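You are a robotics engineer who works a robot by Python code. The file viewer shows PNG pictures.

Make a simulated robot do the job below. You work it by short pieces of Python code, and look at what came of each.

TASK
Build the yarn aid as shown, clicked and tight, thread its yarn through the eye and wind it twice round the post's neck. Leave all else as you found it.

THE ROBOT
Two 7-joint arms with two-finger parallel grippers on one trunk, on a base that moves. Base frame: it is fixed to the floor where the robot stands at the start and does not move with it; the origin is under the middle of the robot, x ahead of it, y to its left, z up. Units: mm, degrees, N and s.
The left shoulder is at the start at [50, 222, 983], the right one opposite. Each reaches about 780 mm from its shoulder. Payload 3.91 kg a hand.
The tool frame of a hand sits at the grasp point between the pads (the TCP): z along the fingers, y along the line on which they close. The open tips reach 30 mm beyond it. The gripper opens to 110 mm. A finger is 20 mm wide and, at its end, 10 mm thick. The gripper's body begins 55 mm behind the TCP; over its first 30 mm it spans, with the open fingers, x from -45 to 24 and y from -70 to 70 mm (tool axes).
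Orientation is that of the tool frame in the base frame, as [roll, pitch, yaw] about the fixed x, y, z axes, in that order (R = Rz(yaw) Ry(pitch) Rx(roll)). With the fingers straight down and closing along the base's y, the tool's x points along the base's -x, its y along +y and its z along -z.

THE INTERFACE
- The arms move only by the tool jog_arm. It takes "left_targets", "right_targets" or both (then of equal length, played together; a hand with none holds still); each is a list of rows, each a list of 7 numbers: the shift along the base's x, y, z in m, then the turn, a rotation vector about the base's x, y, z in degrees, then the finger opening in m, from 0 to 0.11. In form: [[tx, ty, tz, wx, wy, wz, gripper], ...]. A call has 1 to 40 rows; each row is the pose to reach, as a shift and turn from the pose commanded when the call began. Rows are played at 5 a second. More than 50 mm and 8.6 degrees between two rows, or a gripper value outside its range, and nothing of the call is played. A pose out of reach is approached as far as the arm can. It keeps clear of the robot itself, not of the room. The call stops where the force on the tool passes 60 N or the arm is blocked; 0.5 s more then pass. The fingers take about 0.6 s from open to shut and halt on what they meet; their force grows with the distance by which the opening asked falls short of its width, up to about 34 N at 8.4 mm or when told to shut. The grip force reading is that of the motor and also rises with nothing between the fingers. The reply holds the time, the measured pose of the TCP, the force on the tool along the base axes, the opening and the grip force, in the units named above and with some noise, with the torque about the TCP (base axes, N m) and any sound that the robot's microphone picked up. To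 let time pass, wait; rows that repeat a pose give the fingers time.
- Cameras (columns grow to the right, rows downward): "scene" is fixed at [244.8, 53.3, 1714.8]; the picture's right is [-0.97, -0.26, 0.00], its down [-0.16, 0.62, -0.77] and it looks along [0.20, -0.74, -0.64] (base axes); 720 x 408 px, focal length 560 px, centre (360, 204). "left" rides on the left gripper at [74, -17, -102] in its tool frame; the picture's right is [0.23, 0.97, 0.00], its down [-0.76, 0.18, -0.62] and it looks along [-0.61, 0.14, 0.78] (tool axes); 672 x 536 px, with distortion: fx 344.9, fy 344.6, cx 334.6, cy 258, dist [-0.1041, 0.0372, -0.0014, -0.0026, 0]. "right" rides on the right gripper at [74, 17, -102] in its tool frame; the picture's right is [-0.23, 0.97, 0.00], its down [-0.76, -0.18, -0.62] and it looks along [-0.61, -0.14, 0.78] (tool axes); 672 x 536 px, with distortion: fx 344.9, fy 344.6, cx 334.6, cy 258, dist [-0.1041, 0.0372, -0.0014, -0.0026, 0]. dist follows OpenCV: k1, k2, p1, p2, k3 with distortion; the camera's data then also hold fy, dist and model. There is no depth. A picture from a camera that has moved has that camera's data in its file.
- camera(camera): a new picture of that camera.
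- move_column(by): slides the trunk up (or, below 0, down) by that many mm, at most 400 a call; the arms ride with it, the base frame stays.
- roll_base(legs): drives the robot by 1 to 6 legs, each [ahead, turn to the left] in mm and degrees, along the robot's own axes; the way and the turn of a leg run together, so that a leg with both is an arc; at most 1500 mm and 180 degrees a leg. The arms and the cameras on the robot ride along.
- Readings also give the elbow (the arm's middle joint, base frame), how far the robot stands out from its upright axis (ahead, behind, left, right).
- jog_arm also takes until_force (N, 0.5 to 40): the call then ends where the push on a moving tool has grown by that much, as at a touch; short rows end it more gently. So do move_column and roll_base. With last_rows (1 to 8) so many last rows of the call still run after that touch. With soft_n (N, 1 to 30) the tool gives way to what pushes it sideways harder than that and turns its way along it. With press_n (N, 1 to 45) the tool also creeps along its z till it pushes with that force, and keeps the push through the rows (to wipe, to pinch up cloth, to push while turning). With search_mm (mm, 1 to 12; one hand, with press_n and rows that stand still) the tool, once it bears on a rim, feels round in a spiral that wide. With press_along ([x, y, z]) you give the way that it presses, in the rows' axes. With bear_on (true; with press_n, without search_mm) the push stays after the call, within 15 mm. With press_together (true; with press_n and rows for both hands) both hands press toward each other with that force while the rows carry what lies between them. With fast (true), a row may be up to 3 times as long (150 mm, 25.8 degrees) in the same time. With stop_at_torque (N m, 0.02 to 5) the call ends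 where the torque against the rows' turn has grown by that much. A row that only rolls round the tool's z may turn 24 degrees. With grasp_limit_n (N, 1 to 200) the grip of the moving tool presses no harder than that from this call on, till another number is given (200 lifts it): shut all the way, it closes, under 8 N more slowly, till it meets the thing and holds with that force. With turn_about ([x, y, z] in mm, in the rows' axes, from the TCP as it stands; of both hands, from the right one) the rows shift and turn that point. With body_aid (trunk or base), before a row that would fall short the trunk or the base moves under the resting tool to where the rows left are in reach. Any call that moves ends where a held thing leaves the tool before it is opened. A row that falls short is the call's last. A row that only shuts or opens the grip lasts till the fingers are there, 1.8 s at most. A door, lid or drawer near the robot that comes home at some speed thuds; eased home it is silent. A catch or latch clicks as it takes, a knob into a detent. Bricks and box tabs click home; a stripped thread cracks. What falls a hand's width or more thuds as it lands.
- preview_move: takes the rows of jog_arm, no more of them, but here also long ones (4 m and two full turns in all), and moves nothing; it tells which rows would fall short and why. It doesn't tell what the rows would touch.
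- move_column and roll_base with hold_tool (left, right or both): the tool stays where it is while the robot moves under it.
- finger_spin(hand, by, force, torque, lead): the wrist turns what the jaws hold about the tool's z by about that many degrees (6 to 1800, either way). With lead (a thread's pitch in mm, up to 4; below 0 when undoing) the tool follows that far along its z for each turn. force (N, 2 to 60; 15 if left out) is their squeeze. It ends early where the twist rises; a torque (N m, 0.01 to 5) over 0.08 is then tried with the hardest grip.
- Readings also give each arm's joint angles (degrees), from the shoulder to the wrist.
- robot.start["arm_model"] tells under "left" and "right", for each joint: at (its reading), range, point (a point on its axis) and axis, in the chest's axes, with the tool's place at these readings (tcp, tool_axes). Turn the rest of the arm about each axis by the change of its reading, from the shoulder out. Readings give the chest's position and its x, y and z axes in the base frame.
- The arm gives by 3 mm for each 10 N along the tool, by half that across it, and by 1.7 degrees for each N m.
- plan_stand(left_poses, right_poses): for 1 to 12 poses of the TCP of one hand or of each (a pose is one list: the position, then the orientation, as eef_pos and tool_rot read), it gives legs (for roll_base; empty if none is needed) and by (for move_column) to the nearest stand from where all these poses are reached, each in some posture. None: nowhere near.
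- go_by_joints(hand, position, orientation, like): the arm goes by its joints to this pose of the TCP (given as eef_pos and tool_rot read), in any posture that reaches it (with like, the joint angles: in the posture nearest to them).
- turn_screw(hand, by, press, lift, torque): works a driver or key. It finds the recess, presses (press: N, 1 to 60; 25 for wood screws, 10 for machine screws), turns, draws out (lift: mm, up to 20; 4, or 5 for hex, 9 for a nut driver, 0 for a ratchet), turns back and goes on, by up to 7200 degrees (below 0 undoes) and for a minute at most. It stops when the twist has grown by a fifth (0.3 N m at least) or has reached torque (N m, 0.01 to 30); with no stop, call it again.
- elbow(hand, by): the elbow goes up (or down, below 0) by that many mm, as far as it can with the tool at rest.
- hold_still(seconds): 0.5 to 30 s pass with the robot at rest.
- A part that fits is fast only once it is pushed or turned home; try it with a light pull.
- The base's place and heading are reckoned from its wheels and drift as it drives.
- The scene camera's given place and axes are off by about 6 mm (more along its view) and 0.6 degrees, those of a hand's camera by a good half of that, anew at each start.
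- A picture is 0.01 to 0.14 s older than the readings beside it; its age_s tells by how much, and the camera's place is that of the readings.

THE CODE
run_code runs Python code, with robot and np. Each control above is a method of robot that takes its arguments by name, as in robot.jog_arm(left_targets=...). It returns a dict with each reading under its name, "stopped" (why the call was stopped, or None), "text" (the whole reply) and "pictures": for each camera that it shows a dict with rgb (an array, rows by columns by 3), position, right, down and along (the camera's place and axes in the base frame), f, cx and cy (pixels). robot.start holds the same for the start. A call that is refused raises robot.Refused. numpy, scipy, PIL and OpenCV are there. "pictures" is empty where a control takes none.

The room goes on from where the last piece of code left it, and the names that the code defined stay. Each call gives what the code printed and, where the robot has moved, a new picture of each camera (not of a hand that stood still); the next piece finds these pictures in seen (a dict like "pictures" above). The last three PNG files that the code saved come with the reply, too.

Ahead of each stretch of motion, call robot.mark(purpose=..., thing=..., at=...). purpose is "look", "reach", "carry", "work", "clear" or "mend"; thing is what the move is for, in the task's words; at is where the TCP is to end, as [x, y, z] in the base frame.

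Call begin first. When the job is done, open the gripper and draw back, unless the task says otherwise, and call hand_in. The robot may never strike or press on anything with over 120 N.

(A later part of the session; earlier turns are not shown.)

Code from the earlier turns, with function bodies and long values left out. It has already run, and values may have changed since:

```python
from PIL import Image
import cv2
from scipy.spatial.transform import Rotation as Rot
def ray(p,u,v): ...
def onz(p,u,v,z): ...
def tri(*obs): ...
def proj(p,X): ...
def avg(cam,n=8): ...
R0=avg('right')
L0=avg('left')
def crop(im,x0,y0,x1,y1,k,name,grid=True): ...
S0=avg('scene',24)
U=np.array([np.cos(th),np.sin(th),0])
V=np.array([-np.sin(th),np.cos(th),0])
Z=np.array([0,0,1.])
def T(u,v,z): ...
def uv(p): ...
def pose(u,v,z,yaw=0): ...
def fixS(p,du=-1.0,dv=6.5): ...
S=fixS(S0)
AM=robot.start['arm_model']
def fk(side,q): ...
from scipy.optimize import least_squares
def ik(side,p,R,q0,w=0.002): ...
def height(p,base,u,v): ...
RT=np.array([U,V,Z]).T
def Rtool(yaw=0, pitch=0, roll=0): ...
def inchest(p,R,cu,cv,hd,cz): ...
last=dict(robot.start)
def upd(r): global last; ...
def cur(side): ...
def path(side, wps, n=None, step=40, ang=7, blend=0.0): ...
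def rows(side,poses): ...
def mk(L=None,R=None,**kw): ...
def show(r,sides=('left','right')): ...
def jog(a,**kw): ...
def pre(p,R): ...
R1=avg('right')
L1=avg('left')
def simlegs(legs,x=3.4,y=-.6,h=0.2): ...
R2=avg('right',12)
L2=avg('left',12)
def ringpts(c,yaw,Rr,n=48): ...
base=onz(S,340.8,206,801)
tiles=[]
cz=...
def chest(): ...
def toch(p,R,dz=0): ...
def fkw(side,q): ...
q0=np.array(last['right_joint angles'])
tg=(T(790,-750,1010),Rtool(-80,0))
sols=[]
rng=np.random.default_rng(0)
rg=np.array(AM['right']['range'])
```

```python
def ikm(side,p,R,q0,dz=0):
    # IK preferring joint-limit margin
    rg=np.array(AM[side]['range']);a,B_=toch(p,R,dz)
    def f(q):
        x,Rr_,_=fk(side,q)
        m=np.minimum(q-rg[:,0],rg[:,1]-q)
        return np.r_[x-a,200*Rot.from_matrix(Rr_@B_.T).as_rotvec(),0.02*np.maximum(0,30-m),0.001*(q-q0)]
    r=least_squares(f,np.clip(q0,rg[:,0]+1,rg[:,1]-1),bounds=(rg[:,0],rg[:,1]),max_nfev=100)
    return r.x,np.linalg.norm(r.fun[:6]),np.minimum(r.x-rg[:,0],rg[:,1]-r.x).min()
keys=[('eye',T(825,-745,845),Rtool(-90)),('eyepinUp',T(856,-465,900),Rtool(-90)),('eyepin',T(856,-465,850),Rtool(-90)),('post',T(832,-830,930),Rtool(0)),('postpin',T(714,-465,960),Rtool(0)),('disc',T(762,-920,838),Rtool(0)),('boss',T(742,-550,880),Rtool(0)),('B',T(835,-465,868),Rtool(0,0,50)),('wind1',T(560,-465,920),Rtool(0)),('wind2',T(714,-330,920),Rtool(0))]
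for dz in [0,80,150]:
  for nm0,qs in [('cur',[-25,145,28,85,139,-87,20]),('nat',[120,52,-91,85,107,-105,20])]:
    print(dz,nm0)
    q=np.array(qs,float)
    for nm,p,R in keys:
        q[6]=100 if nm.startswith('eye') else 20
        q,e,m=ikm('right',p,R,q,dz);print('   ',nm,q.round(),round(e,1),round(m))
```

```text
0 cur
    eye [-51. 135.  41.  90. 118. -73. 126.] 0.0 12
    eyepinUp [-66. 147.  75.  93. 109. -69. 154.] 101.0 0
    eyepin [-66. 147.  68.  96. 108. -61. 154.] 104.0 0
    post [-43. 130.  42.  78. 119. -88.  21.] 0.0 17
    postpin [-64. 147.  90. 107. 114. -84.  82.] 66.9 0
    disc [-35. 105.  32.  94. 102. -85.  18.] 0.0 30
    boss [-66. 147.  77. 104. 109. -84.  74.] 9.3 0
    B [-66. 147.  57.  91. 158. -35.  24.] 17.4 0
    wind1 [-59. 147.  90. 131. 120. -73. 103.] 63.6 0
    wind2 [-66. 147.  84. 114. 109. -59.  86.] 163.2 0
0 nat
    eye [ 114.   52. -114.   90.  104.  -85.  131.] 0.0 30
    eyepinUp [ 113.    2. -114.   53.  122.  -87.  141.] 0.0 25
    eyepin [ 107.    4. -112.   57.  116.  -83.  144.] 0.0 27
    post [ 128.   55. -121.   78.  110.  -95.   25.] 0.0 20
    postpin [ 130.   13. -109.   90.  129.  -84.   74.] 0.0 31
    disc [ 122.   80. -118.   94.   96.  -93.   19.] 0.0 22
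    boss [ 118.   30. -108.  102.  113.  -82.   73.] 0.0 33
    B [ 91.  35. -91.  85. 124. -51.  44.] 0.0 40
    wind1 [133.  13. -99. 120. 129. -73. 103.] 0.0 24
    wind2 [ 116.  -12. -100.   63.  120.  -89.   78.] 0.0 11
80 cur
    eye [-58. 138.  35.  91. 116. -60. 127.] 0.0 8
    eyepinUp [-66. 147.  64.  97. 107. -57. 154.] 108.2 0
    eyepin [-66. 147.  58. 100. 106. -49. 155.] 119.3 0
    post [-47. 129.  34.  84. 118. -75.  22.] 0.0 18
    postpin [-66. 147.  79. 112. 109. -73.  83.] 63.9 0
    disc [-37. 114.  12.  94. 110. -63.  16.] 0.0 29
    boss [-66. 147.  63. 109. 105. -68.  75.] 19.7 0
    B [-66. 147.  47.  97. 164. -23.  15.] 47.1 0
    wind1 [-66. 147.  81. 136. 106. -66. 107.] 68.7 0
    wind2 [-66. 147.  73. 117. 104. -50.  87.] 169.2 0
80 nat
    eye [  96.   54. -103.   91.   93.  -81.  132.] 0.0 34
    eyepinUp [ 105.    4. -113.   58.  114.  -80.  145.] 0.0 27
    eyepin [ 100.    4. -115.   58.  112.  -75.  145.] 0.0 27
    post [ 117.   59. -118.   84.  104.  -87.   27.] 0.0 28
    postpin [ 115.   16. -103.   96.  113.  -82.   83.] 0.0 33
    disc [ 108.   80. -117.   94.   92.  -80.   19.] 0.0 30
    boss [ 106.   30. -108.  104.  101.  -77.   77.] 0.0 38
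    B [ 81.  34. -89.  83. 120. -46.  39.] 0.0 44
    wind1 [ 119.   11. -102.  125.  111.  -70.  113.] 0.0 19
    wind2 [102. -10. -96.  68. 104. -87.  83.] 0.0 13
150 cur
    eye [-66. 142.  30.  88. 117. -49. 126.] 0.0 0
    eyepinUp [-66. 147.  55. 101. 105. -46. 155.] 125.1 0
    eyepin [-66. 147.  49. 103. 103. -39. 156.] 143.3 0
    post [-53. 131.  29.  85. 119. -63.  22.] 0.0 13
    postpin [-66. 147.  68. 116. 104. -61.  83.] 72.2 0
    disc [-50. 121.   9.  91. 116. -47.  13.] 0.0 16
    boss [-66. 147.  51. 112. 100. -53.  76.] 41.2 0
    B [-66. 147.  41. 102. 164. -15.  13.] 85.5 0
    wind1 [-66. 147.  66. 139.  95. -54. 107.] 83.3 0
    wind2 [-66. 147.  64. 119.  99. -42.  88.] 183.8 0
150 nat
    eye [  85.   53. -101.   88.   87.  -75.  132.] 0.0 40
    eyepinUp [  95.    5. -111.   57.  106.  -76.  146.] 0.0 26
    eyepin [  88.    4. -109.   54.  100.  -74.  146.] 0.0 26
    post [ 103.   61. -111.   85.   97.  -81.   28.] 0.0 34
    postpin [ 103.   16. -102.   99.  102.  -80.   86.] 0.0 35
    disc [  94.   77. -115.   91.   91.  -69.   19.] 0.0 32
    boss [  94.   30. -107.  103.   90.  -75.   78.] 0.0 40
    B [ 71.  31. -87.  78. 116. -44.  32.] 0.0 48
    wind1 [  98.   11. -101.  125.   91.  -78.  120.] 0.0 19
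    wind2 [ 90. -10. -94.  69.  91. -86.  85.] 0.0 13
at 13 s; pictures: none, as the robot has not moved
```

```python
def handpts(gap=110):
    P=[]
    for sy in(-1,1):
        for z in np.arange(-55,31,10.6):
            for x in(-10,10):
                P.append([x,sy*gap/2,z]);P.append([x,sy*(gap/2+12+(30-z)*.1),z])
    for x in(-45,-22,0,24):
        for y in np.linspace(-70,70,8):
            for z in(-55,-70,-85): P.append([x,y,z])
    for t in np.linspace(0,2*np.pi,10,endpoint=False):
        for z in(-100,-125,-150,-190): P.append([48*np.cos(t),48*np.sin(t),z])
    for x in(55,75,100):
        for y in(-40,0,40):
            for z in(-85,-125): P.append([x,y,z])
    return np.array(P,float)
def clear(Pw):
    Q=np.stack([Pw@U,Pw@V,Pw[:,2]],1)
    post=np.hypot(np.maximum(np.hypot(Q[:,0]-834,Q[:,1]+828)-15,0),np.maximum(Q[:,2]-925,0)).min()
    n=np.array([-264,150.]);n/=np.linalg.norm(n)
    card=((Q[:,[0,2]]-[904,802])@n).min()
    return round(post),round(card),round(Q[:,2].min())
for tg,qs in [((T(790,-750,1010),Rtool(-80,0)),[122,51,-95,85,109,-112,123]),((T(770,-750,1020),Rtool(-70,0,0)),[135,51,-110,85,109,-112,123]),((T(790,-740,1010),Rtool(-70,0,0)),[122,51,-95,85,-70,111,-58]),((T(780,-740,1030),Rtool(-60,10,0)),[122,51,-95,85,109,-112,123])]:
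    q,e=ik('right',*toch(*tg),np.array(qs,float),w=0.01);print(q.round(),e)
    for t in np.linspace(0,1,11):
        p,R,P=fkw('right',q0+(q-q0)*t);print('   ',uv(p).round(),uv(R[:,2]),clear(p+handpts()@R.T),'elb',uv(P[3]).round())
```

```text
[ 122.   52.  -95.   85.  109. -112.  123.] 2.7070308367990766e-05
    [ 771. -825. 1020.] [ 0.7  0.2 -0.7] (81, 180, 992) elb [ 361. -889. 1224.]
    [ 794. -867. 1085.] [ 0.9  0.2 -0.4] (140, 188, 1014) elb [ 335. -932. 1181.]
    [ 803. -935. 1128.] [ 1.   0.1 -0. ] (168, 195, 1027) elb [ 326. -966. 1132.]
    [  808. -1008.  1128.] [ 1.  -0.1  0.1] (165, 187, 1028) elb [ 334. -991. 1081.]
    [  822. -1055.  1089.] [ 0.9 -0.3  0. ] (152, 156, 1011) elb [  359. -1007.  1037.]
    [  846. -1058.  1031.] [ 0.9 -0.4 -0.2] (122, 111, 959) elb [  396. -1012.  1004.]
    [  872. -1015.   978.] [ 0.8 -0.3 -0.5] (83, 76, 904) elb [  442. -1008.   988.]
    [ 884. -943.  949.] [ 0.7 -0.2 -0.7] (51, 47, 880) elb [ 489. -995.  989.]
    [ 873. -863.  947.] [ 0.5  0.  -0.9] (0, 39, 888) elb [ 532. -975. 1009.]
    [ 840. -796.  969.] [ 0.3  0.1 -1. ] (34, 70, 923) elb [ 564. -948. 1043.]
    [ 790. -750. 1010.] [-0.  0. -1.] (84, 128, 980) elb [ 582. -916. 1088.]
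[ 132.   52. -106.   89.  115. -108.  113.] 0.00036012880244083115
    [ 771. -825. 1020.] [ 0.7  0.2 -0.7] (81, 180, 992) elb [ 361. -889. 1224.]
    [ 790. -869. 1083.] [ 0.9  0.2 -0.4] (140, 191, 1013) elb [ 332. -932. 1180.]
    [ 798. -939. 1122.] [ 1.   0.1 -0. ] (171, 198, 1022) elb [ 320. -967. 1128.]
    [  803. -1008.  1118.] [ 1.  -0.1  0.1] (163, 187, 1020) elb [ 328. -992. 1076.]
    [  819. -1048.  1076.] [ 1.  -0.3  0. ] (144, 153, 1000) elb [  353. -1007.  1032.]
    [  846. -1042.  1020.] [ 0.9 -0.3 -0.2] (108, 108, 947) elb [  393. -1013.  1001.]
    [ 871. -992.  973.] [ 0.8 -0.2 -0.5] (69, 77, 899) elb [  439. -1009.   988.]
    [ 880. -918.  950.] [ 0.7 -0.1 -0.7] (45, 49, 881) elb [ 486. -996.  995.]
    [ 863. -843.  953.] [ 0.5  0.1 -0.9] (0, 51, 893) elb [ 525. -977. 1021.]
    [ 824. -785.  978.] [ 0.3  0.1 -1. ] (47, 87, 931) elb [ 551. -952. 1061.]
    [ 770. -750. 1020.] [-0.  0. -1.] (98, 152, 990) elb [ 560. -922. 1111.]
[122.  50. -94.  85. -71. 111. -66.] 0.00029251655007313384
    [ 771. -825. 1020.] [ 0.7  0.2 -0.7] (81, 180, 992) elb [ 361. -889. 1224.]
    [ 753. -871. 1020.] [ 0.7  0.2 -0.7] (95, 189, 980) elb [ 336. -932. 1181.]
    [ 741. -897. 1002.] [ 0.7  0.3 -0.7] (102, 186, 952) elb [ 327. -967. 1131.]
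    [ 739. -903.  977.] [ 0.6  0.4 -0.7] (92, 172, 917) elb [ 335. -992. 1080.]
    [ 744. -891.  951.] [ 0.5  0.5 -0.7] (57, 160, 885) elb [  361. -1007.  1036.]
    [ 755. -865.  933.] [ 0.4  0.6 -0.7] (29, 158, 864) elb [  399. -1012.  1004.]
    [ 767. -832.  925.] [ 0.3  0.6 -0.7] (48, 139, 857) elb [  445. -1008.   987.]
    [ 777. -799.  928.] [ 0.1  0.6 -0.8] (3, 112, 867) elb [ 493. -994.  989.]
    [ 785. -771.  942.] [ 0.   0.5 -0.9] (0, 100, 895) elb [ 536. -972. 1009.]
    [ 790. -751.  969.] [-0.   0.3 -1. ] (55, 108, 935) elb [ 568. -944. 1044.]
    [ 790. -740. 1010.] [-0.  0. -1.] (100, 129, 980) elb [ 585. -911. 1089.]
[ 128.   49.  -99.   90.  105. -113.  106.] 0.000748389218921931
    [ 771. -825. 1020.] [ 0.7  0.2 -0.7] (81, 180, 992) elb [ 361. -889. 1224.]
    [ 793. -866. 1084.] [ 0.9  0.2 -0.3] (140, 189, 1013) elb [ 334. -933. 1180.]
    [ 802. -931. 1125.] [ 1.   0.1 -0. ] (167, 196, 1022) elb [ 325. -968. 1128.]
    [ 809. -998. 1125.] [ 1.  -0.1  0.1] (159, 187, 1019) elb [ 334. -994. 1076.]
    [  825. -1038.  1088.] [ 0.9 -0.3  0. ] (140, 154, 1010) elb [  362. -1008.  1031.]
    [  853. -1034.  1035.] [ 0.9 -0.4 -0.2] (104, 110, 964) elb [  403. -1012.  1000.]
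    [ 879. -986.  991.] [ 0.9 -0.3 -0.4] (65, 78, 917) elb [  451. -1006.   987.]
    [ 888. -912.  968.] [ 0.7 -0.1 -0.7] (47, 52, 897) elb [ 499. -991.  994.]
    [ 873. -836.  969.] [ 0.5 -0.  -0.8] (0, 52, 907) elb [ 540. -969. 1020.]
    [ 834. -777.  991.] [ 0.3 -0.  -0.9] (38, 87, 942) elb [ 568. -940. 1061.]
    [ 780. -740. 1030.] [ 0.1 -0.2 -1. ] (117, 150, 999) elb [ 578. -906. 1111.]
at 13 s; pictures: none, as the robot has not moved
```

```python
res=[];HP=handpts()
for i in range(260):
    u_,v_,z_=rng.uniform(680,800),rng.uniform(-800,-640),rng.uniform(990,1070);yw=rng.uniform(-90,-10);pt=rng.uniform(0,25)
    for qs in([115,51,-92,95,109,-112,90],[115,51,-92,95,-71,112,-90]):
        q,e=ik('right',*toch(T(u_,v_,z_),Rtool(yw,pt)),np.array(qs,float),w=0.01)
        m=np.minimum(q-rg[:,0],rg[:,1]-q).min()
        if e>.5 or m<5: continue
        cs=[];dev=0;zs=[]
        pa=fkw('right',q0)[0];pb=T(u_,v_,z_)
        for t in np.linspace(0,1,15):
            p,R,P=fkw('right',q0+(q-q0)*t);cs.append(clear(p+HP@R.T));zs.append(p[2])
            s_=np.clip((p-pa)@(pb-pa)/((pb-pa)@(pb-pa)),0,1);dev=max(dev,np.linalg.norm(p-pa-s_*(pb-pa)))
        cs=np.min(cs,0)
        res.append((min(cs[0],cs[1]),cs,round(dev),round(min(z_,1020)-min(zs)),np.round([u_,v_,z_,yw,pt]),q.round()))
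res.sort(key=lambda r:-r[0])
for r_ in [x for x in res if x[3]<50 and x[2]<200][:15]: print(r_)
print()
for r_ in res[:6]: print(r_)
```

```text
(np.int64(57), array([ 57, 180, 875]), 77, 47, array([ 686., -695.,  991.,  -86.,    1.]), array([126.,  57., -93., 113., -61., 107., -28.]))
(np.int64(44), array([ 44, 126, 949]), 141, 5, array([ 682., -651., 1016.,  -23.,   24.]), array([ 126.,   47.,  -84.,  122.,  105., -110.,  103.]))
(np.int64(40), array([ 40, 140, 955]), 145, 3, array([ 685., -676., 1016.,  -14.,   25.]), array([ 125.,   54.,  -82.,  125.,  103., -108.,   90.]))
(np.int64(25), array([ 25, 130, 945]), 161, 10, array([ 700., -690., 1018.,  -17.,   19.]), array([ 124.,   55.,  -83.,  118.,  106., -110.,   87.]))
(np.int64(25), array([ 25, 146, 937]), 142, 4, array([ 682., -703.,  998.,  -20.,   24.]), array([ 124.,   59.,  -84.,  128.,  102., -109.,   94.]))
(np.int64(14), array([ 14,  79, 932]), 181, 19, array([ 783., -678., 1016.,  -15.,   22.]), array([ 121.,   48.,  -88.,  104.,   95., -104.,   76.]))
(np.int64(12), array([ 12,  88, 913]), 197, 21, array([ 761., -741.,  994.,  -13.,   13.]), array([ 119.,   60.,  -87.,  106.,  100., -107.,   66.]))
(np.int64(10), array([ 10,  98, 924]), 192, 22, array([ 749., -732., 1010.,  -24.,   16.]), array([ 122.,   57.,  -87.,  108.,  100., -110.,   80.]))
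(np.int64(10), array([ 10,  79, 908]), 198, 23, array([ 775., -756.,  996.,  -35.,   20.]), array([ 121.,   58.,  -91.,  106.,   92., -109.,   87.]))
(np.int64(8), array([  8,  61, 911]), 178, 20, array([ 790., -670.,  997.,  -21.,   20.]), array([ 119.,   46.,  -90.,  102.,   94., -104.,   82.]))
(np.int64(6), array([  6,  40, 890]), 195, 47, array([ 755., -657., 1004.,  -78.,    3.]), array([ 122.,   42.,  -94.,   94.,  114., -108.,  138.]))
(np.int64(5), array([  5,  80, 908]), 172, 30, array([ 710., -662., 1004.,  -52.,    3.]), array([ 123.,   48.,  -89.,  106.,  116., -109.,  120.]))
(np.int64(4), array([  4,  85, 924]), 192, 25, array([ 770., -725., 1016.,  -31.,   21.]), array([ 123.,   53.,  -90.,  105.,   95., -110.,   87.]))
(np.int64(4), array([  4,  99, 907]), 167, 25, array([ 686., -695.,  991.,  -86.,    1.]), array([ 126.,   57.,  -93.,  113.,  119., -107.,  152.]))
(np.int64(4), array([  4,  53, 895]), 186, 43, array([ 738., -666., 1003.,  -78.,    6.]), array([ 124.,   44.,  -94.,   99.,  114., -110.,  141.]))

(np.int64(73), array([ 73, 180, 886]), 75, 63, array([ 685., -676., 1016.,  -14.,   25.]), array([125.,  54., -82., 125., -77., 108., -90.]))
(np.int64(72), array([ 72, 180, 878]), 78, 57, array([ 682., -703.,  998.,  -20.,   24.]), array([124.,  59., -84., 128., -78., 109., -86.]))
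(np.int64(69), array([ 69, 177, 886]), 78, 67, array([ 700., -690., 1018.,  -17.,   19.]), array([124.,  55., -83., 118., -74., 110., -93.]))
(np.int64(67), array([ 67,  89, 953]), 237, 7, array([ 800., -787., 1047.,  -18.,   22.]), array([ 125.,   59.,  -89.,   96.,   91., -108.,   58.]))
(np.int64(66), array([ 66, 180, 883]), 74, 65, array([ 682., -651., 1016.,  -23.,   24.]), array([126.,  47., -84., 122., -75., 110., -77.]))
(np.int64(57), array([ 57, 180, 875]), 77, 47, array([ 686., -695.,  991.,  -86.,    1.]), array([126.,  57., -93., 113., -61., 107., -28.]))
at 13 s; pictures: none, as the robot has not moved
```

```python
def chk(tg,qs):
    q,e=ik('right',*toch(*tg),np.array(qs,float),w=0.01);cs=[];zs=[]
    for t in np.linspace(0,1,31):
        p,R,P=fkw('right',q0+(q-q0)*t);cs.append(clear(p+HP@R.T));zs.append(p[2])
    print(uv(tg[0]),q.round(),round(e,2),np.min(cs,0),round(min(zs)));return q
for tg in [(T(690,-700,980),Rtool(-80,0)),(T(690,-700,985),Rtool(-75,5)),(T(700,-680,980),Rtool(-80,0))]:
    chk(tg,[122,55,-92,113,-65,110,-35])
tg=(T(690,-695,982),Rtool(-80,0));q=chk(tg,[124,55,-92,113,-63,108,-35])
def eul(R): return [float(x) for x in Rot.from_matrix(R).as_euler('xyz',degrees=True)]
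def fl(p): return [float(x) for x in p]
robot.mark(purpose='reach',thing='eye',at=fl(tg[0]))
try:
    r=upd(robot.go_by_joints(hand='right',position=fl(tg[0]),orientation=eul(tg[1]),like=fl(q)));show(r)
except robot.Refused as e: print(e)
```

```text
[ 690. -700.  980.] [122.  58. -90. 113. -63. 107. -35.] 0.0 [ 54 180 870] 937
[ 690. -700.  985.] [123.  56. -91. 113. -65. 110. -38.] 0.0 [ 53 180 868] 935
[ 700. -680.  980.] [121.  54. -91. 111. -63. 106. -33.] 0.0 [ 48 174 868] 936
[ 690. -695.  982.] [123.  57. -92. 113. -62. 107. -34.] 0.0 [ 54 180 871] 939
t 17.5 stopped: None
left uvz [ 626.5 -297.4  980.4] rot [179.7, 20.1, 130.5] F [-0.5  0.4  0.3] tq [-0.01, 0.03, -0.01] gap 109.7 gf 0.0 q [110.7, 57.7, -71.5, 128.2, 109.8, -94.1, 36.5] elb [ 473.1  -13.9 1048.9]
right uvz [ 690.3 -694.8  982.4] rot [-179.9, 0.0, 83.4] F [-1.  -0.4  0.5] tq [0.0, -0.01, -0.01] gap 109.9 gf 0.1 q [126.9, 57.1, -96.0, 112.7, -61.3, 105.1, -35.5] elb [ 555.2 -936.4 1086. ]
at 18 s; pictures: scene, right
```

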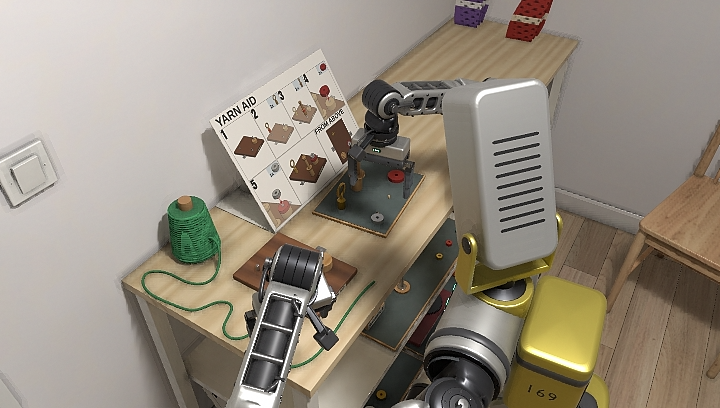

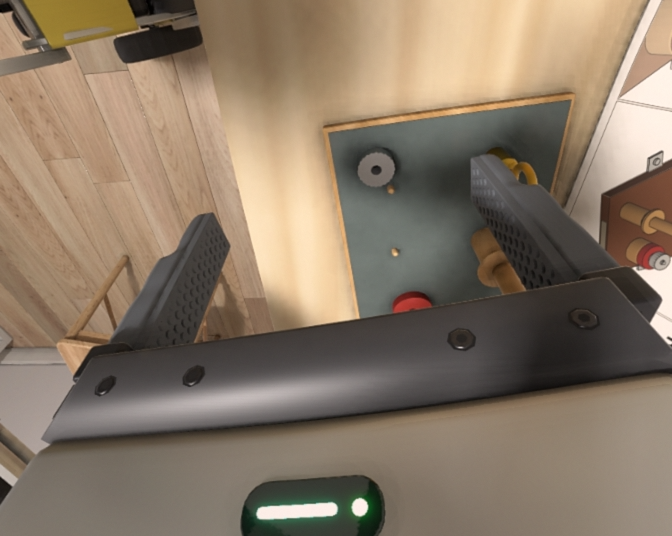

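```python
R3=avg('right',10);L3=avg('left',10)
crop(R3,310,80,590,330,4,'a.png')
crop(L3,0,180,110,280,9,'b.png')
for nm,a_,b_ in [('nut',(376.5,169.5),(49,231.5)),('peg',(395,252.5),(28.5,243)),('m2',(323.5,128),(41,197))]:
    X,e=tri((R3,*a_),(L3,*b_));print(nm,uv(X),e)
```

```text
nut [ 719.9 -738.4  824.7] [3.4, 3.4]
peg [ 741.9 -834.3  811.6] [3.2, 3.2]
m2 [ 680.  -708.4  806.4] [2.2, 2.2]
at 18 s; pictures: a.png, b.png
```

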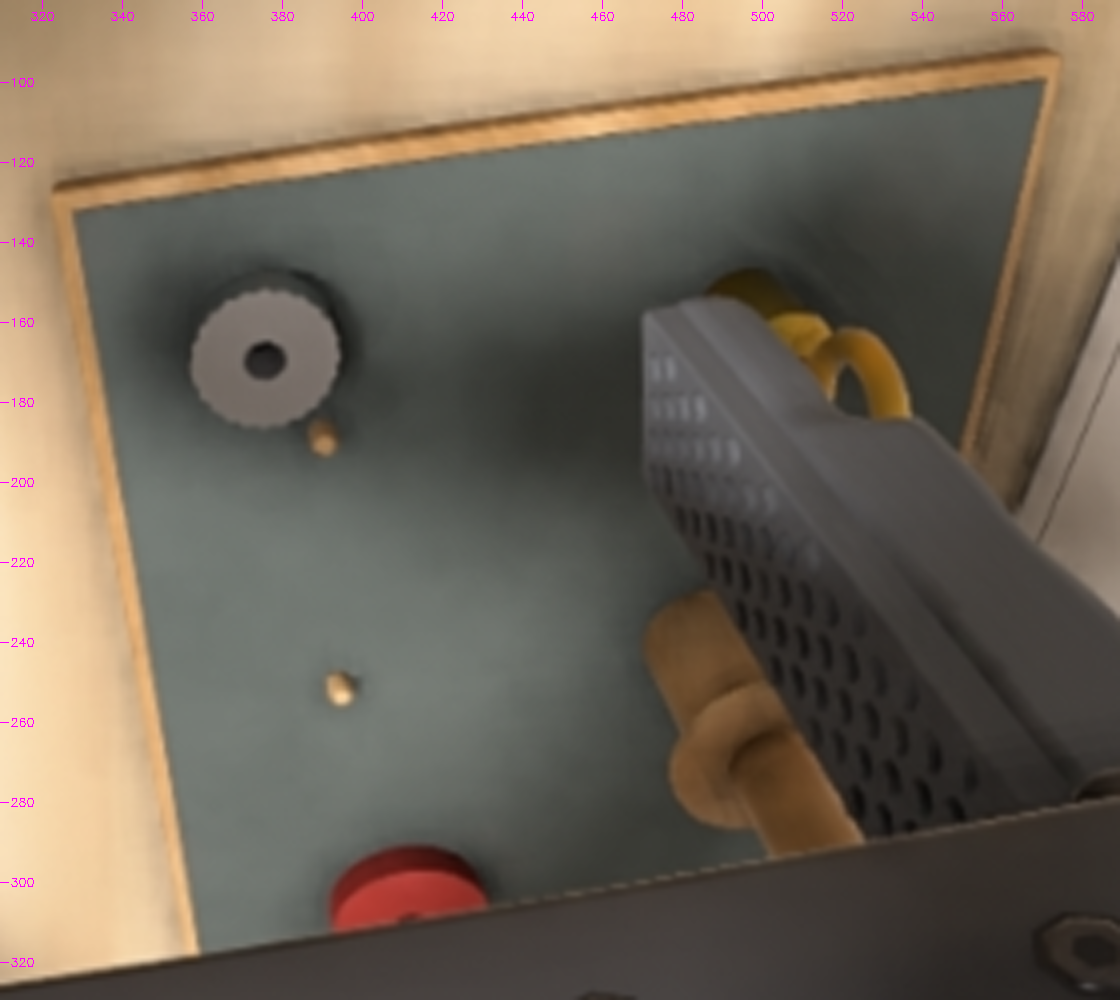

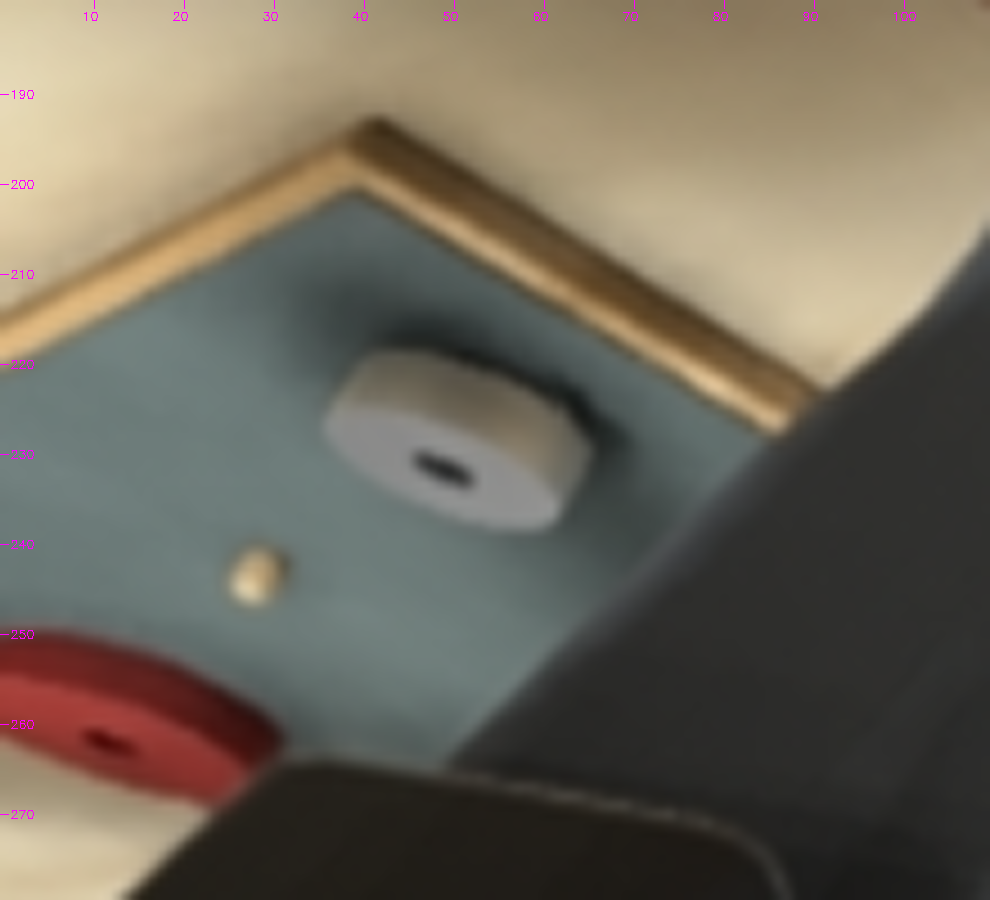

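```python
pe=uv(onz(R3,497,156,808));print(pe, uv(onz(R3,509,165,833)))
robot.mark(purpose='reach',thing='eye',at=fl(T(pe[0],pe[1],925)))
a=mk(R=[(T(pe[0]-50,pe[1]+15,965),None,None),(T(pe[0],pe[1],925),Rtool(-90),56)],step=30,blend=1)
print(robot.preview_move(**a)['text'])
r=jog(a)
R4=avg('right',10)
crop(R4,240,60,480,320,4,'a.png')
```

```text
[ 827.6 -735.9  808. ] [ 827.2 -733.1  833. ]
every row is in reach
t 19.3 stopped: None
right uvz [ 828.5 -736.8  925.2] rot [-179.8, 0.0, 73.3] F [ 0.2  0.8 -0.1] tq [-0.03, 0.03, 0.01] gap 55.8 gf 0.1 q [114.7, 49.5, -101.9, 84.4, -74.8, 98.7, -49.4] elb [ 601.8 -907.  1065.7]
  > right joints allow a turn about the tool's z of: [230.0, -120.0]
at 19 s; pictures: scene, right, a.png
```

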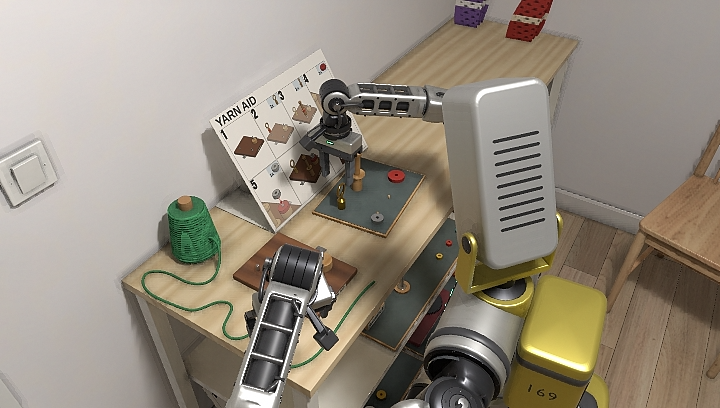

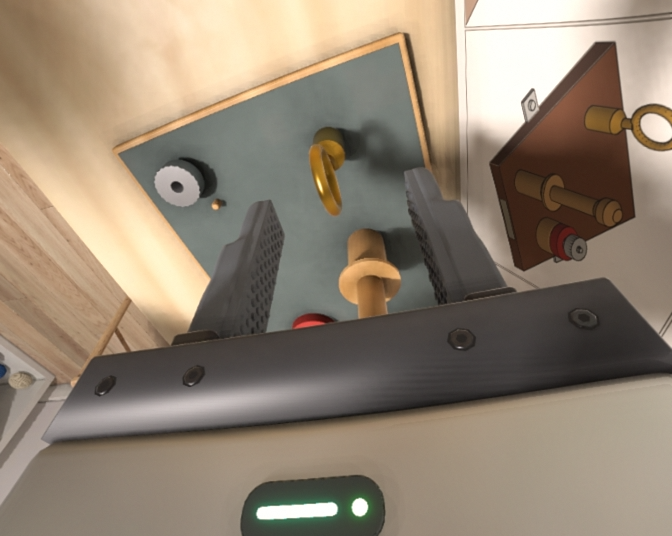

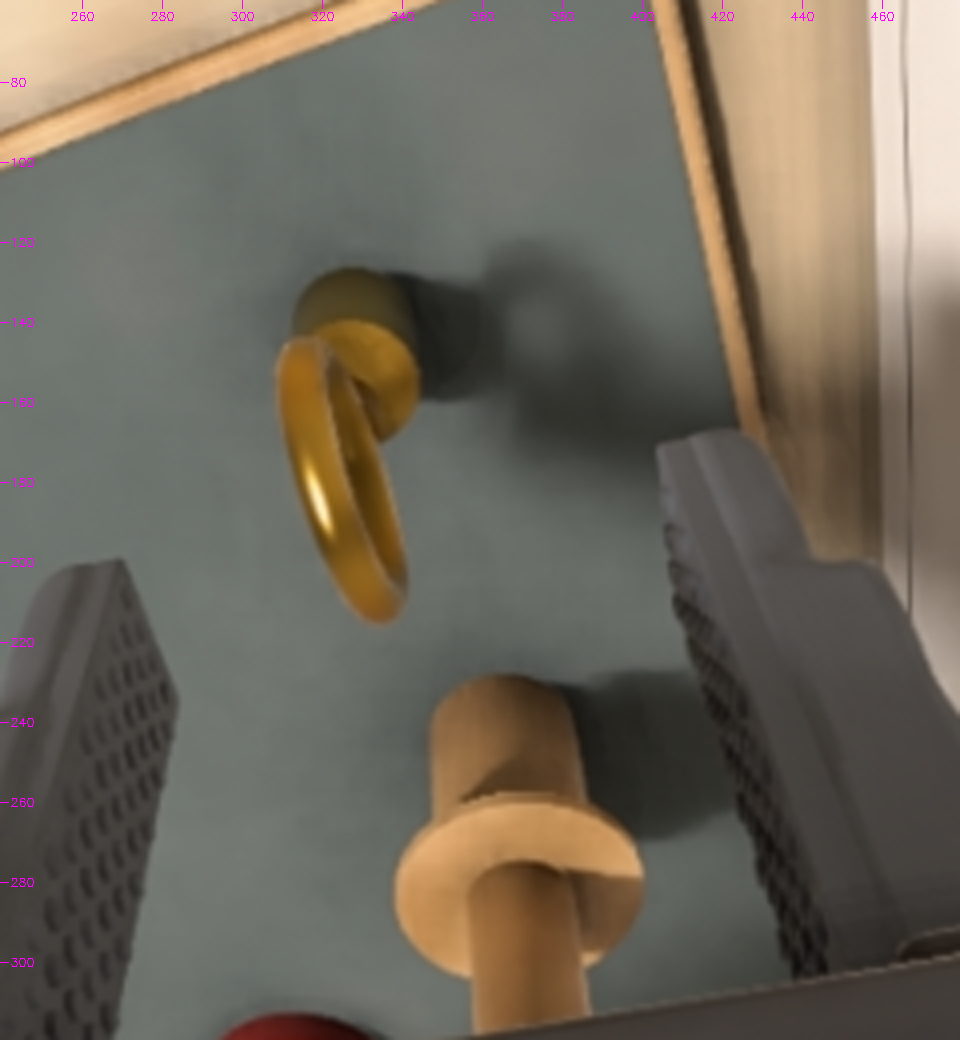

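```python
def tiles(items,name,h=14,k=10,cols=5):
    out=[]
    for p,u,v in items:
        M=np.array([[k,0,(h-u)*k],[0,k,(h-v)*k]],float)
        c=cv2.warpAffine(p['rgb'],M,(2*h*k,2*h*k),flags=cv2.INTER_CUBIC)
        m=h*k
        for d in(-1,1):
            cv2.line(c,(m+d*4,m),(m+d*14,m),(255,0,255),1);cv2.line(c,(m,m+d*4),(m,m+d*14),(255,0,255),1)
        cv2.putText(c,f'{u:.1f},{v:.1f}',(4,14),0,0.45,(0,255,255),1);c[-1]=0;c[:,-1]=0;out.append(c)
    while len(out)%cols: out.append(np.zeros_like(out[0]))
    Image.fromarray(np.vstack([np.hstack(out[i:i+cols]) for i in range(0,len(out),cols)])).save(name)
tiles([(R3,375.5,169.5),(R4,177,187),(L3,48.7,231.8),(R3,390.5,190.5),(R4,216,205),
(R3,328,132),(R4,118,153),(L3,39,200.5),(R3,570,99),(R4,399,42),
(R3,656,160),(R4,530,104),(R2,400,77),(R3,660,262),(R4,580,249),
(R2,328,130),(R3,601,194),(R4,491,163),(R2,356,52),(R2,534.3,16)],'a.png')
tiles([(R3,213,213),(R3,470.5,157.5),(R3,229.5,245),(R3,471,197),(R4,269.5,199.5),(R4,404,171.5),(R4,284,235),(R4,409,212),(L3,200,158),(L3,463,215),(L3,200,198),(L3,446,247),(L3,228.5,279.5),(L3,227,276.3),(R2,555.3,6.2)],'b.png')
```

```text
at 19 s; pictures: a.png, b.png
```

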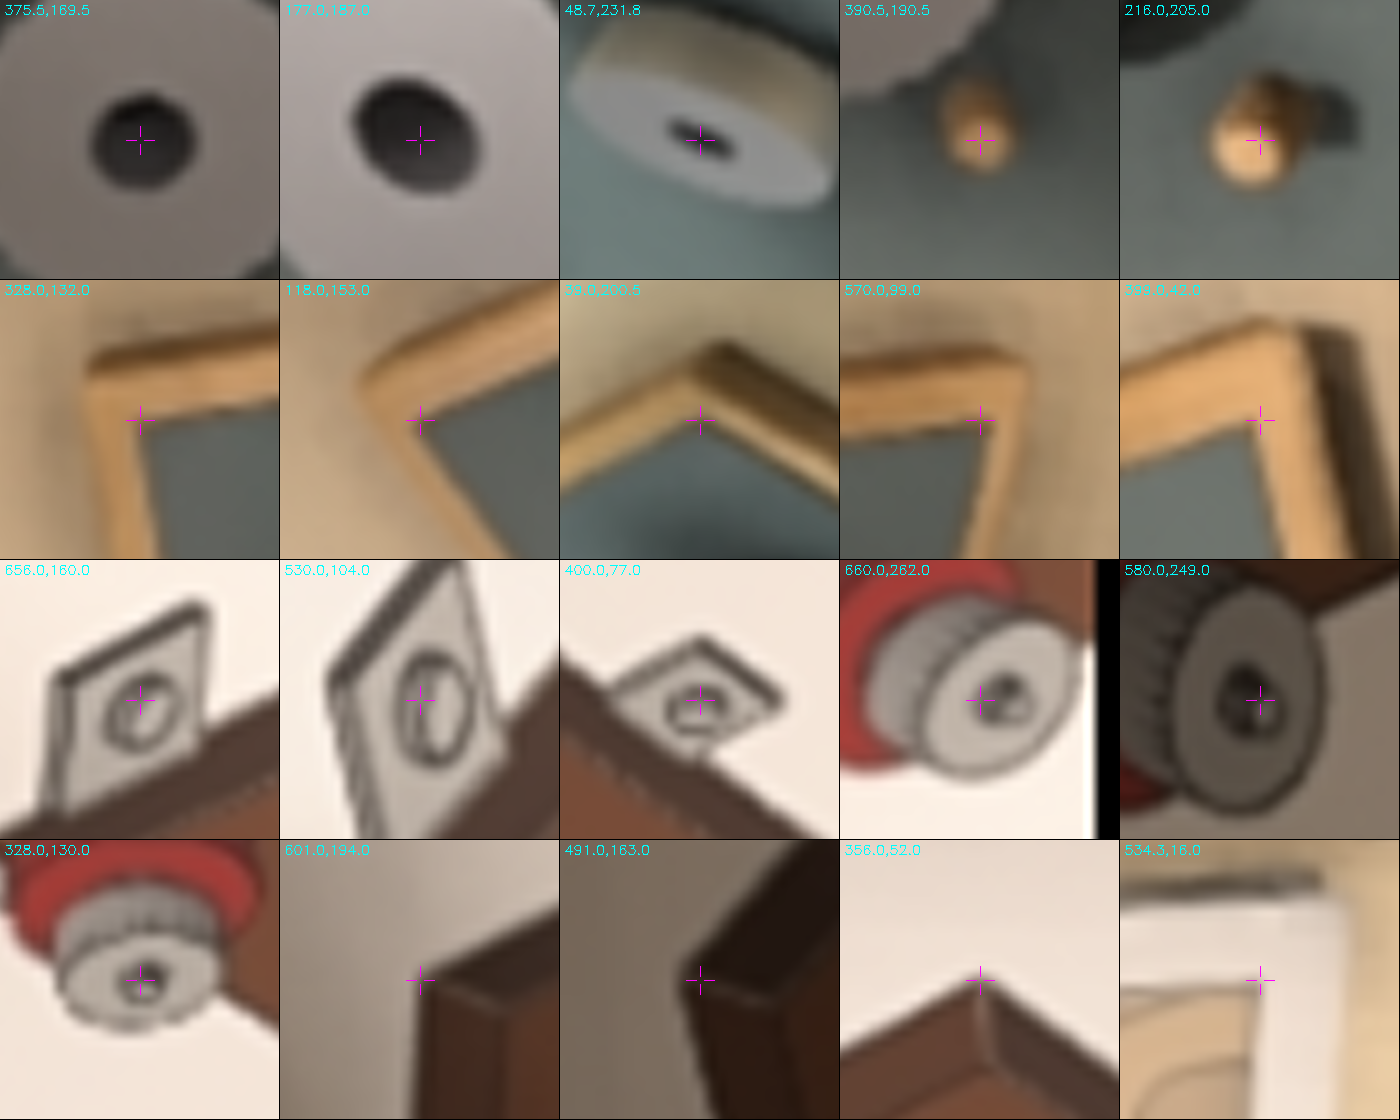

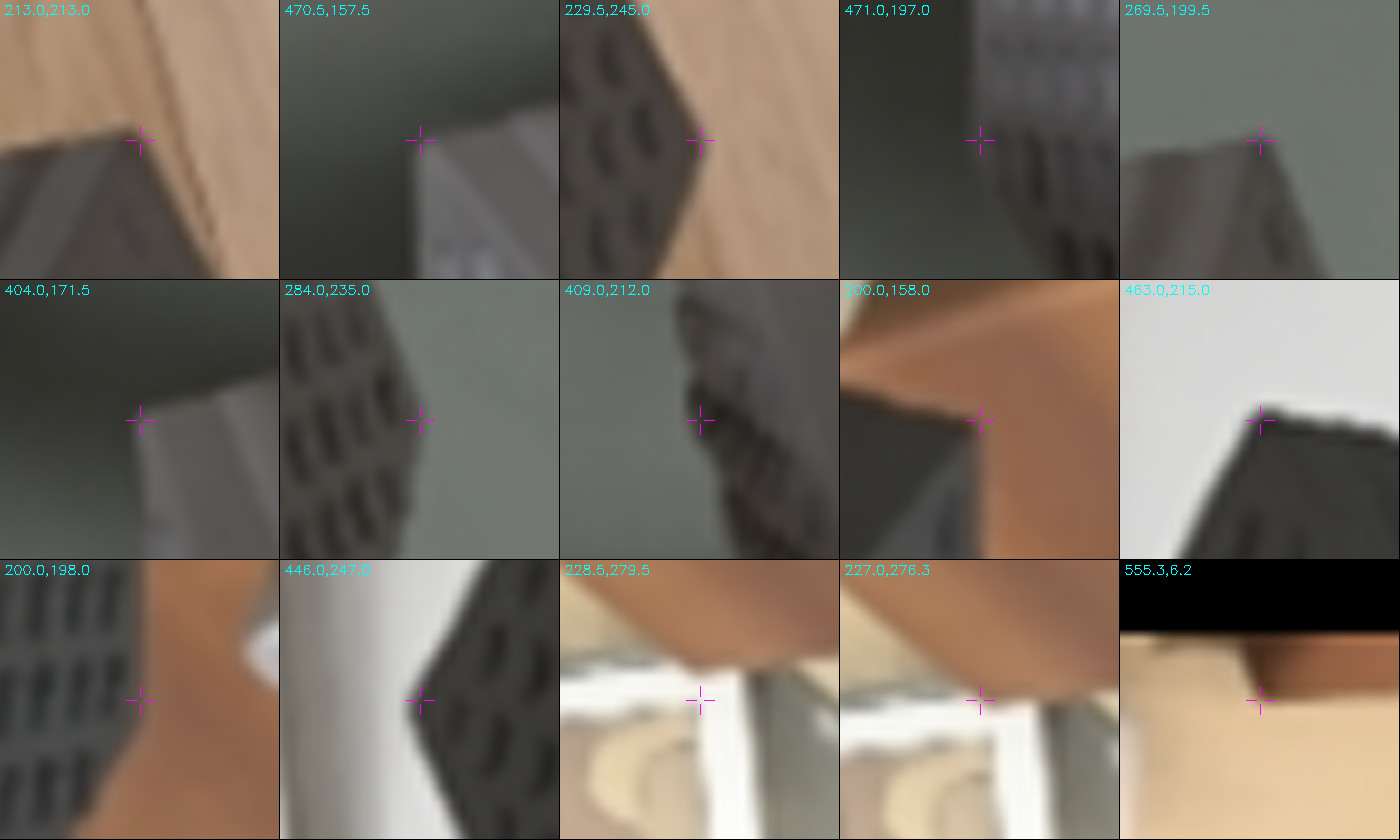

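```python
def camR(p): return np.array([p['right'],p['down'],p['along']]).T
MOUNT={}
for s_ in('left','right'):
    ps=[];Rs=[]
    for i in range(6):
        r=robot.camera(camera=s_);p=r['pictures'][s_]
        if s_+'_eef_pos' not in r: r=last
        t=np.array(r[s_+'_eef_pos']);R=Rot.from_euler('xyz',r[s_+'_tool_rot'],degrees=True).as_matrix()
        ps.append(R.T@(p['position']-t));Rs.append(R.T@camR(p))
    print(s_,np.mean(ps,0),np.std(ps,0),list(r.keys())[:5])
    MOUNT[s_]=(np.mean(ps,0),Rot.from_matrix(Rs).mean().as_matrix())
for p in(R0,R1,R2,R3,R4): p['side']='right'
for p in(L0,L1,L2,L3): p['side']='left'
def toolcam(s_):
    t,R=MOUNT[s_];p=dict(R4);p.update(position=t,right=R[:,0],down=R[:,1],along=R[:,2],side=s_);p.pop('rgb');return p
CAL={'left':np.zeros(6),'right':np.zeros(6)}
def cal(p,c=None):
    c=CAL[p['side']] if c is None else c
    R=Rot.from_matrix(camR(p)).as_matrix();R2_=R@Rot.from_rotvec(np.radians(c[3:])).as_matrix()
    q=dict(p);q.update(position=p['position']+R@c[:3],right=R2_[:,0],down=R2_[:,1],along=R2_[:,2]);return q
OBS={'nut':[(R3,375.8,169.7),(R4,176.6,186.6),(L3,48.8,231.7)],
'peg1':[(R3,390.5,190.9),(R4,214.9,206.3)],
'm2':[(R3,328.0,132.4),(R4,117.8,153.3),(L3,38.8,200.4)],
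'm1':[(R3,571.3,99.0),(R4,398.3,42.6)],
'cscrew':[(R3,656.2,161.2),(R4,531.4,104.8),(R2,399.6,78.0)],
'cnut':[(R3,662.5,262),(R4,579.2,249.2),(R2,328.2,130.2)],
'ccorn':[(R3,601,193.6),(R4,488.7,162.2),(R2,356,51.7)],
'cframe':[(R2,534,16.8),(L3,228.7,279.7)],
'b2':[(R2,555.3,6.2),(L3,226.8,276.4)]}
FING=[('right',+1,-1,109.9,212.8,211.8),('right',+1,1,109.9,469.9,157.7),('right',-1,-1,109.9,230,245.3),('right',-1,1,109.9,470.3,197),
('right',1,-1,55.8,270.2,199),('right',1,1,55.8,403.5,171.2),('right',-1,-1,55.8,284.3,235),
('left',1,-1,109.7,200.2,158.5),('left',1,1,109.7,462.7,213.6),('left',-1,-1,109.7,200.3,200.5),('left',-1,1,109.7,444.6,247.6)]
def BA(verbose=True):
    names=list(OBS);X0=np.array([tri(*OBS[n])[0] for n in names])
    def f(x):
        c={'left':x[:6],'right':x[6:12]};w,zt_,dy=x[12:15];X=x[15:].reshape(-1,3);e=[]
        for n,P in zip(names,X):
            for p,u,v in OBS[n]: e+=list((proj(cal(p,c[p['side']]),P)[0]-[u,v])/0.6)
        for s_,sx,sy,g,u,v in FING: e+=list((proj(cal(toolcam(s_),c[s_]),[sx*w,sy*(g/2+dy),zt_])[0]-[u,v])/0.8)
        for s_ in c: e+=list(c[s_][:3]/3)+list(c[s_][3:]/0.4)
        e+=[(w-9)/2,(zt_-30)/1,dy/0.5]
        return np.array(e)
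    r=least_squares(f,np.r_[np.zeros(12),9,30,0,X0.ravel()])
    CAL['left']=r.x[:6];CAL['right']=r.x[6:12]
    cov=np.linalg.inv(r.jac.T@r.jac);sd=np.sqrt(np.diag(cov))
    PT={n:P for n,P in zip(names,r.x[15:].reshape(-1,3))}
    if verbose:
        print('rms',np.sqrt(np.mean(r.fun**2)).round(2),'L',np.round(r.x[:6],2).tolist(),'R',np.round(r.x[6:12],2).tolist(),r.x[12:15]);print('sd',np.round(sd[:15],2).tolist())
        for i,n in enumerate(names): print(n,uv(PT[n]),sd[15+3*i:18+3*i],[np.round(proj(cal(p),PT[n])[0]-[u,v],1).tolist() for p,u,v in OBS[n]])
        print([np.round(proj(cal(toolcam(s_)),[sx*r.x[12],sy*(g/2+r.x[14]),r.x[13]])[0]-[u,v],1).tolist() for s_,sx,sy,g,u,v in FING])
    return PT
PT=BA()
```

```text
left [  72.6  -17.3 -100.7] [0. 0. 0.] ['stopped', 'text', 'clock', 'left_eef_pos', 'left_tool_rot']
right [  75.5   16.4 -101.4] [0. 0. 0.] ['stopped', 'text', 'clock', 'left_eef_pos', 'left_tool_rot']
rms 0.45 L [1.11, -1.9, 3.67, -0.29, 0.01, -0.16] R [-0.31, 2.24, 3.26, 0.3, -0.31, -0.05] [ 9.4 29.8  0.4]
sd [0.32, 0.71, 0.85, 0.15, 0.08, 0.13, 0.45, 0.58, 0.84, 0.17, 0.16, 0.08, 0.13, 0.87, 0.26]
nut [ 720.  -738.1  825.7] [0.5 0.6 1.1] [[-0.2, -0.3], [0.2, 0.1], [-0.2, 0.2]]
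peg1 [ 733.8 -761.7  817.3] [0.6 0.7 1.4] [[0.0, -0.4], [0.0, 0.3]]
m2 [ 683.2 -711.6  810.1] [0.5 0.7 1.1] [[-0.5, -0.1], [0.2, 0.0], [0.2, 0.4]]
m1 [ 871.6 -691.7  812. ] [0.4 0.5 1.5] [[-0.1, 0.4], [0.0, -0.3]]
cscrew [ 928.2 -727.1  850.4] [0.6 0.5 1.3] [[-0.1, -0.2], [-0.1, -0.0], [-0.2, 0.4]]
cnut [ 947.2 -798.1  883.3] [0.6 0.8 1.1] [[0.1, -0.2], [0.1, 0.3], [0.1, -0.5]]
ccorn [ 915.7 -765.2  828. ] [0.5 0.6 1.3] [[-0.1, -0.2], [0.2, 0.3], [0.2, -0.1]]
cframe [ 909.1 -590.3  810.8] [0.9 0.7 1.2] [[0.0, 0.2], [-0.1, -0.4]]
b2 [ 893.4 -581.1  815.2] [0.8 0.7 1.1] [[-0.0, -0.0], [0.0, 0.0]]
[[-0.1, 0.1], [0.2, -0.3], [-0.0, 0.1], [0.0, 1.1], [0.2, 0.1], [-0.4, -0.3], [0.0, -0.6], [0.1, -0.1], [-0.2, 0.5], [0.1, -0.7], [0.1, 0.1]]
at 19 s; pictures: none, as the robot has not moved
```

```python
np.set_printoptions(precision=2,suppress=True)
for i in range(3):
    r=robot.camera(camera='right');p=r['pictures']['right'];print(r['clock'],r['right_eef_pos'],r['right_tool_rot'],p['position'],p['along'].tolist())
print(last['right_eef_pos'],last['right_tool_rot'],seen['right']['position'])
for nm,p,t,e in [('R0',R0,[192.3,-649.3,944.8],[-180,0,180]),('R2',R2,[498.8,-1012.2,1021.2],[179.9,45.2,175.8]),('R3',R3,T(690.3,-694.8,982.4),[-179.9,0,83.4]),('R4',R4,T(828.5,-736.8,925.2),[-179.8,0,73.3]),('L0',L0,[403.8,-25.7,1000.2],[-179.8,0,180]),('L2',L2,[513.6,-465.9,980.5],[179.7,20.1,130.3]),('L3',L3,T(626.5,-297.4,980.4),[179.7,20.1,130.5])]:
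    R=Rot.from_euler('xyz',e,degrees=True).as_matrix();print(nm,R.T@(p['position']-np.array(t)),np.round(R.T@p['along'],4).tolist())
```

```text
Traceback (most recent call last):
  File "code25", line 4, in <module>
    r=robot.camera(camera='right');p=r['pictures']['right'];print(r['clock'],r['right_eef_pos'],r['right_tool_rot'],p['position'],p['along'].tolist())
                                                                  ~^^^^^^^^^
KeyError: 'clock'
at 19 s; pictures: none, as the robot has not moved
```

```python
for i in range(3):
    r=robot.camera(camera='right');p=r['pictures']['right'];print(list(r),r['text'],p['position'],p['along'].tolist())
print(last['right_eef_pos'],last['right_tool_rot'],seen['right']['position'])
MM={'left':[],'right':[]}
for nm,p,t,e in [('R0',R0,[192.3,-649.3,944.8],[-180,0,180]),('R2',R2,[498.8,-1012.2,1021.2],[179.9,45.2,175.8]),('R3',R3,T(690.3,-694.8,982.4),[-179.9,0,83.4]),('R4',R4,T(828.5,-736.8,925.2),[-179.8,0,73.3]),('L0',L0,[403.8,-25.7,1000.2],[-179.8,0,180]),('L2',L2,[513.6,-465.9,980.5],[179.7,20.1,130.3]),('L3',L3,T(626.5,-297.4,980.4),[179.7,20.1,130.5])]:
    R=Rot.from_euler('xyz',e,degrees=True).as_matrix();print(nm,R.T@(p['position']-np.array(t)),np.round(R.T@p['along'],4).tolist())
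    MM[p['side']].append((R.T@(p['position']-np.array(t)),R.T@camR(p)))
```

```text
['stopped', 'text', 'taken', 'pictures'] taken [ 617.9 -877.3 1026.5] [-0.3133, -0.5404, -0.7809]
['stopped', 'text', 'taken', 'pictures'] taken [ 617.9 -877.3 1026.5] [-0.3133, -0.5404, -0.7809]
['stopped', 'text', 'taken', 'pictures'] taken [ 617.9 -877.3 1026.5] [-0.3133, -0.5404, -0.7809]
[580.2, -944.8, 925.2] [-179.8, 0.0, 73.3] [ 617.9 -877.3 1026.5]
R0 [  73.9   17.1 -101.4] [-0.6047, -0.1421, 0.7837]
R2 [  73.64   18.1  -100.52] [-0.6069, -0.1394, 0.7825]
R3 [  73.22   18.71 -101.53] [-0.6074, -0.1429, 0.7815]
R4 [  75.51   16.37 -101.36] [-0.6076, -0.1421, 0.7814]
L0 [  74.3   -18.65 -101.04] [-0.6058, 0.1447, 0.7823]
L2 [  72.39  -17.69 -100.59] [-0.6065, 0.1425, 0.7822]
L3 [  72.44  -17.35 -100.61] [-0.6068, 0.1398, 0.7825]
at 19 s; pictures: none, as the robot has not moved
```

```python
for s_,sg in(('right',1),('left',-1)):
    rt=np.array([-0.2278*sg,0.9737,0]);al=np.array([-0.6062,-0.1418*sg,0.7826]);al/=np.linalg.norm(al);rt/=np.linalg.norm(rt)
    MOUNT[s_]=(np.array([73.9,17.3*sg,-101.4]),Rot.from_matrix(np.array([rt,np.cross(al,rt),al]).T).as_matrix())
def toolof(p):
    t,R=MOUNT[p['side']];Rt=Rot.from_matrix(camR(p)).as_matrix()@R.T;return p['position']-Rt@t,Rt
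def cur(side):
    p=dict(robot.camera(camera=side)['pictures'][side]);p['side']=side;return toolof(p)
_avg=avg
def avg(cam,n=8):
    p=_avg(cam,n);p['side']=cam;return p
PT=BA()
print(uv(cur('right')[0]),eul(cur('right')[1]))
def circ(c,r,n=60):
    t=np.linspace(0,2*np.pi,n,endpoint=False);return c+r*(np.outer(np.cos(t),U)+np.outer(np.sin(t),V))
def over(p,sets,box,k,name=None,c=True):
    x0,y0,x1,y1=box;im=cv2.resize(p['rgb'][y0:y1,x0:x1],None,fx=k,fy=k,interpolation=cv2.INTER_CUBIC).copy()
    cols=[(255,0,255),(0,255,255),(255,0,0),(0,255,0),(0,0,255)]
    for i,P in enumerate(sets):
        for x,y in proj(cal(p) if c else p,P): cv2.circle(im,(int(round((x-x0+.5)*k)),int(round((y-y0+.5)*k))),1,cols[i%5],-1)
    if name: Image.fromarray(im).save(name)
    return im
crop(R4,295,115,360,225,10,'a.png');crop(R3,475,135,550,195,12,'b.png')
```

```text
rms 0.55 L [0.62, -0.63, 5.42, -0.03, -0.06, 0.01] R [-1.11, 2.32, 3.1, 0.63, -0.46, 0.04] [ 9.3  29.68  0.22]
sd [0.32, 0.71, 0.85, 0.15, 0.08, 0.13, 0.45, 0.58, 0.84, 0.18, 0.16, 0.08, 0.13, 0.87, 0.26]
nut [ 718.73 -736.56  824.88] [0.5  0.6  1.09] [[-0.1, -0.4], [0.2, 0.2], [-0.2, 0.2]]
peg1 [ 732.46 -760.24  816.26] [0.59 0.67 1.38] [[0.0, -0.5], [0.1, 0.4]]
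m2 [ 681.99 -709.81  809.66] [0.53 0.68 1.09] [[-0.4, -0.3], [0.2, 0.2], [0.2, 0.3]]
m1 [ 870.95 -690.56  810.78] [0.43 0.48 1.49] [[-0.0, 0.1], [0.0, -0.1]]
cscrew [ 928.79 -727.21  847.52] [0.62 0.51 1.28] [[-0.5, -0.4], [0.3, 0.2], [0.2, 0.3]]
cnut [ 947.48 -799.05  880.79] [0.6 0.8 1.1] [[-0.1, 0.0], [0.3, 0.2], [0.2, -0.4]]
ccorn [ 915.94 -765.56  824.97] [0.5  0.56 1.31] [[-0.4, -0.2], [0.6, 0.4], [0.5, -0.3]]
cframe [ 908.33 -591.06  809.09] [0.91 0.71 1.18] [[0.1, 0.2], [-0.1, -0.5]]
b2 [ 892.65 -581.88  813.6 ] [0.84 0.7  1.12] [[0.0, 0.0], [-0.0, -0.0]]
[[-0.3, 0.4], [0.0, -0.7], [-0.3, 0.3], [0.0, 0.7], [0.1, 0.1], [-0.8, -0.5], [-0.1, -0.5], [0.1, 0.0], [-0.3, 0.5], [0.0, -0.7], [0.2, 0.0]]
[ 827.54 -735.38  925.3 ] [-179.80377168691385, 0.1106182764471151, 73.26871506811777]
at 19 s; pictures: a.png, b.png
```

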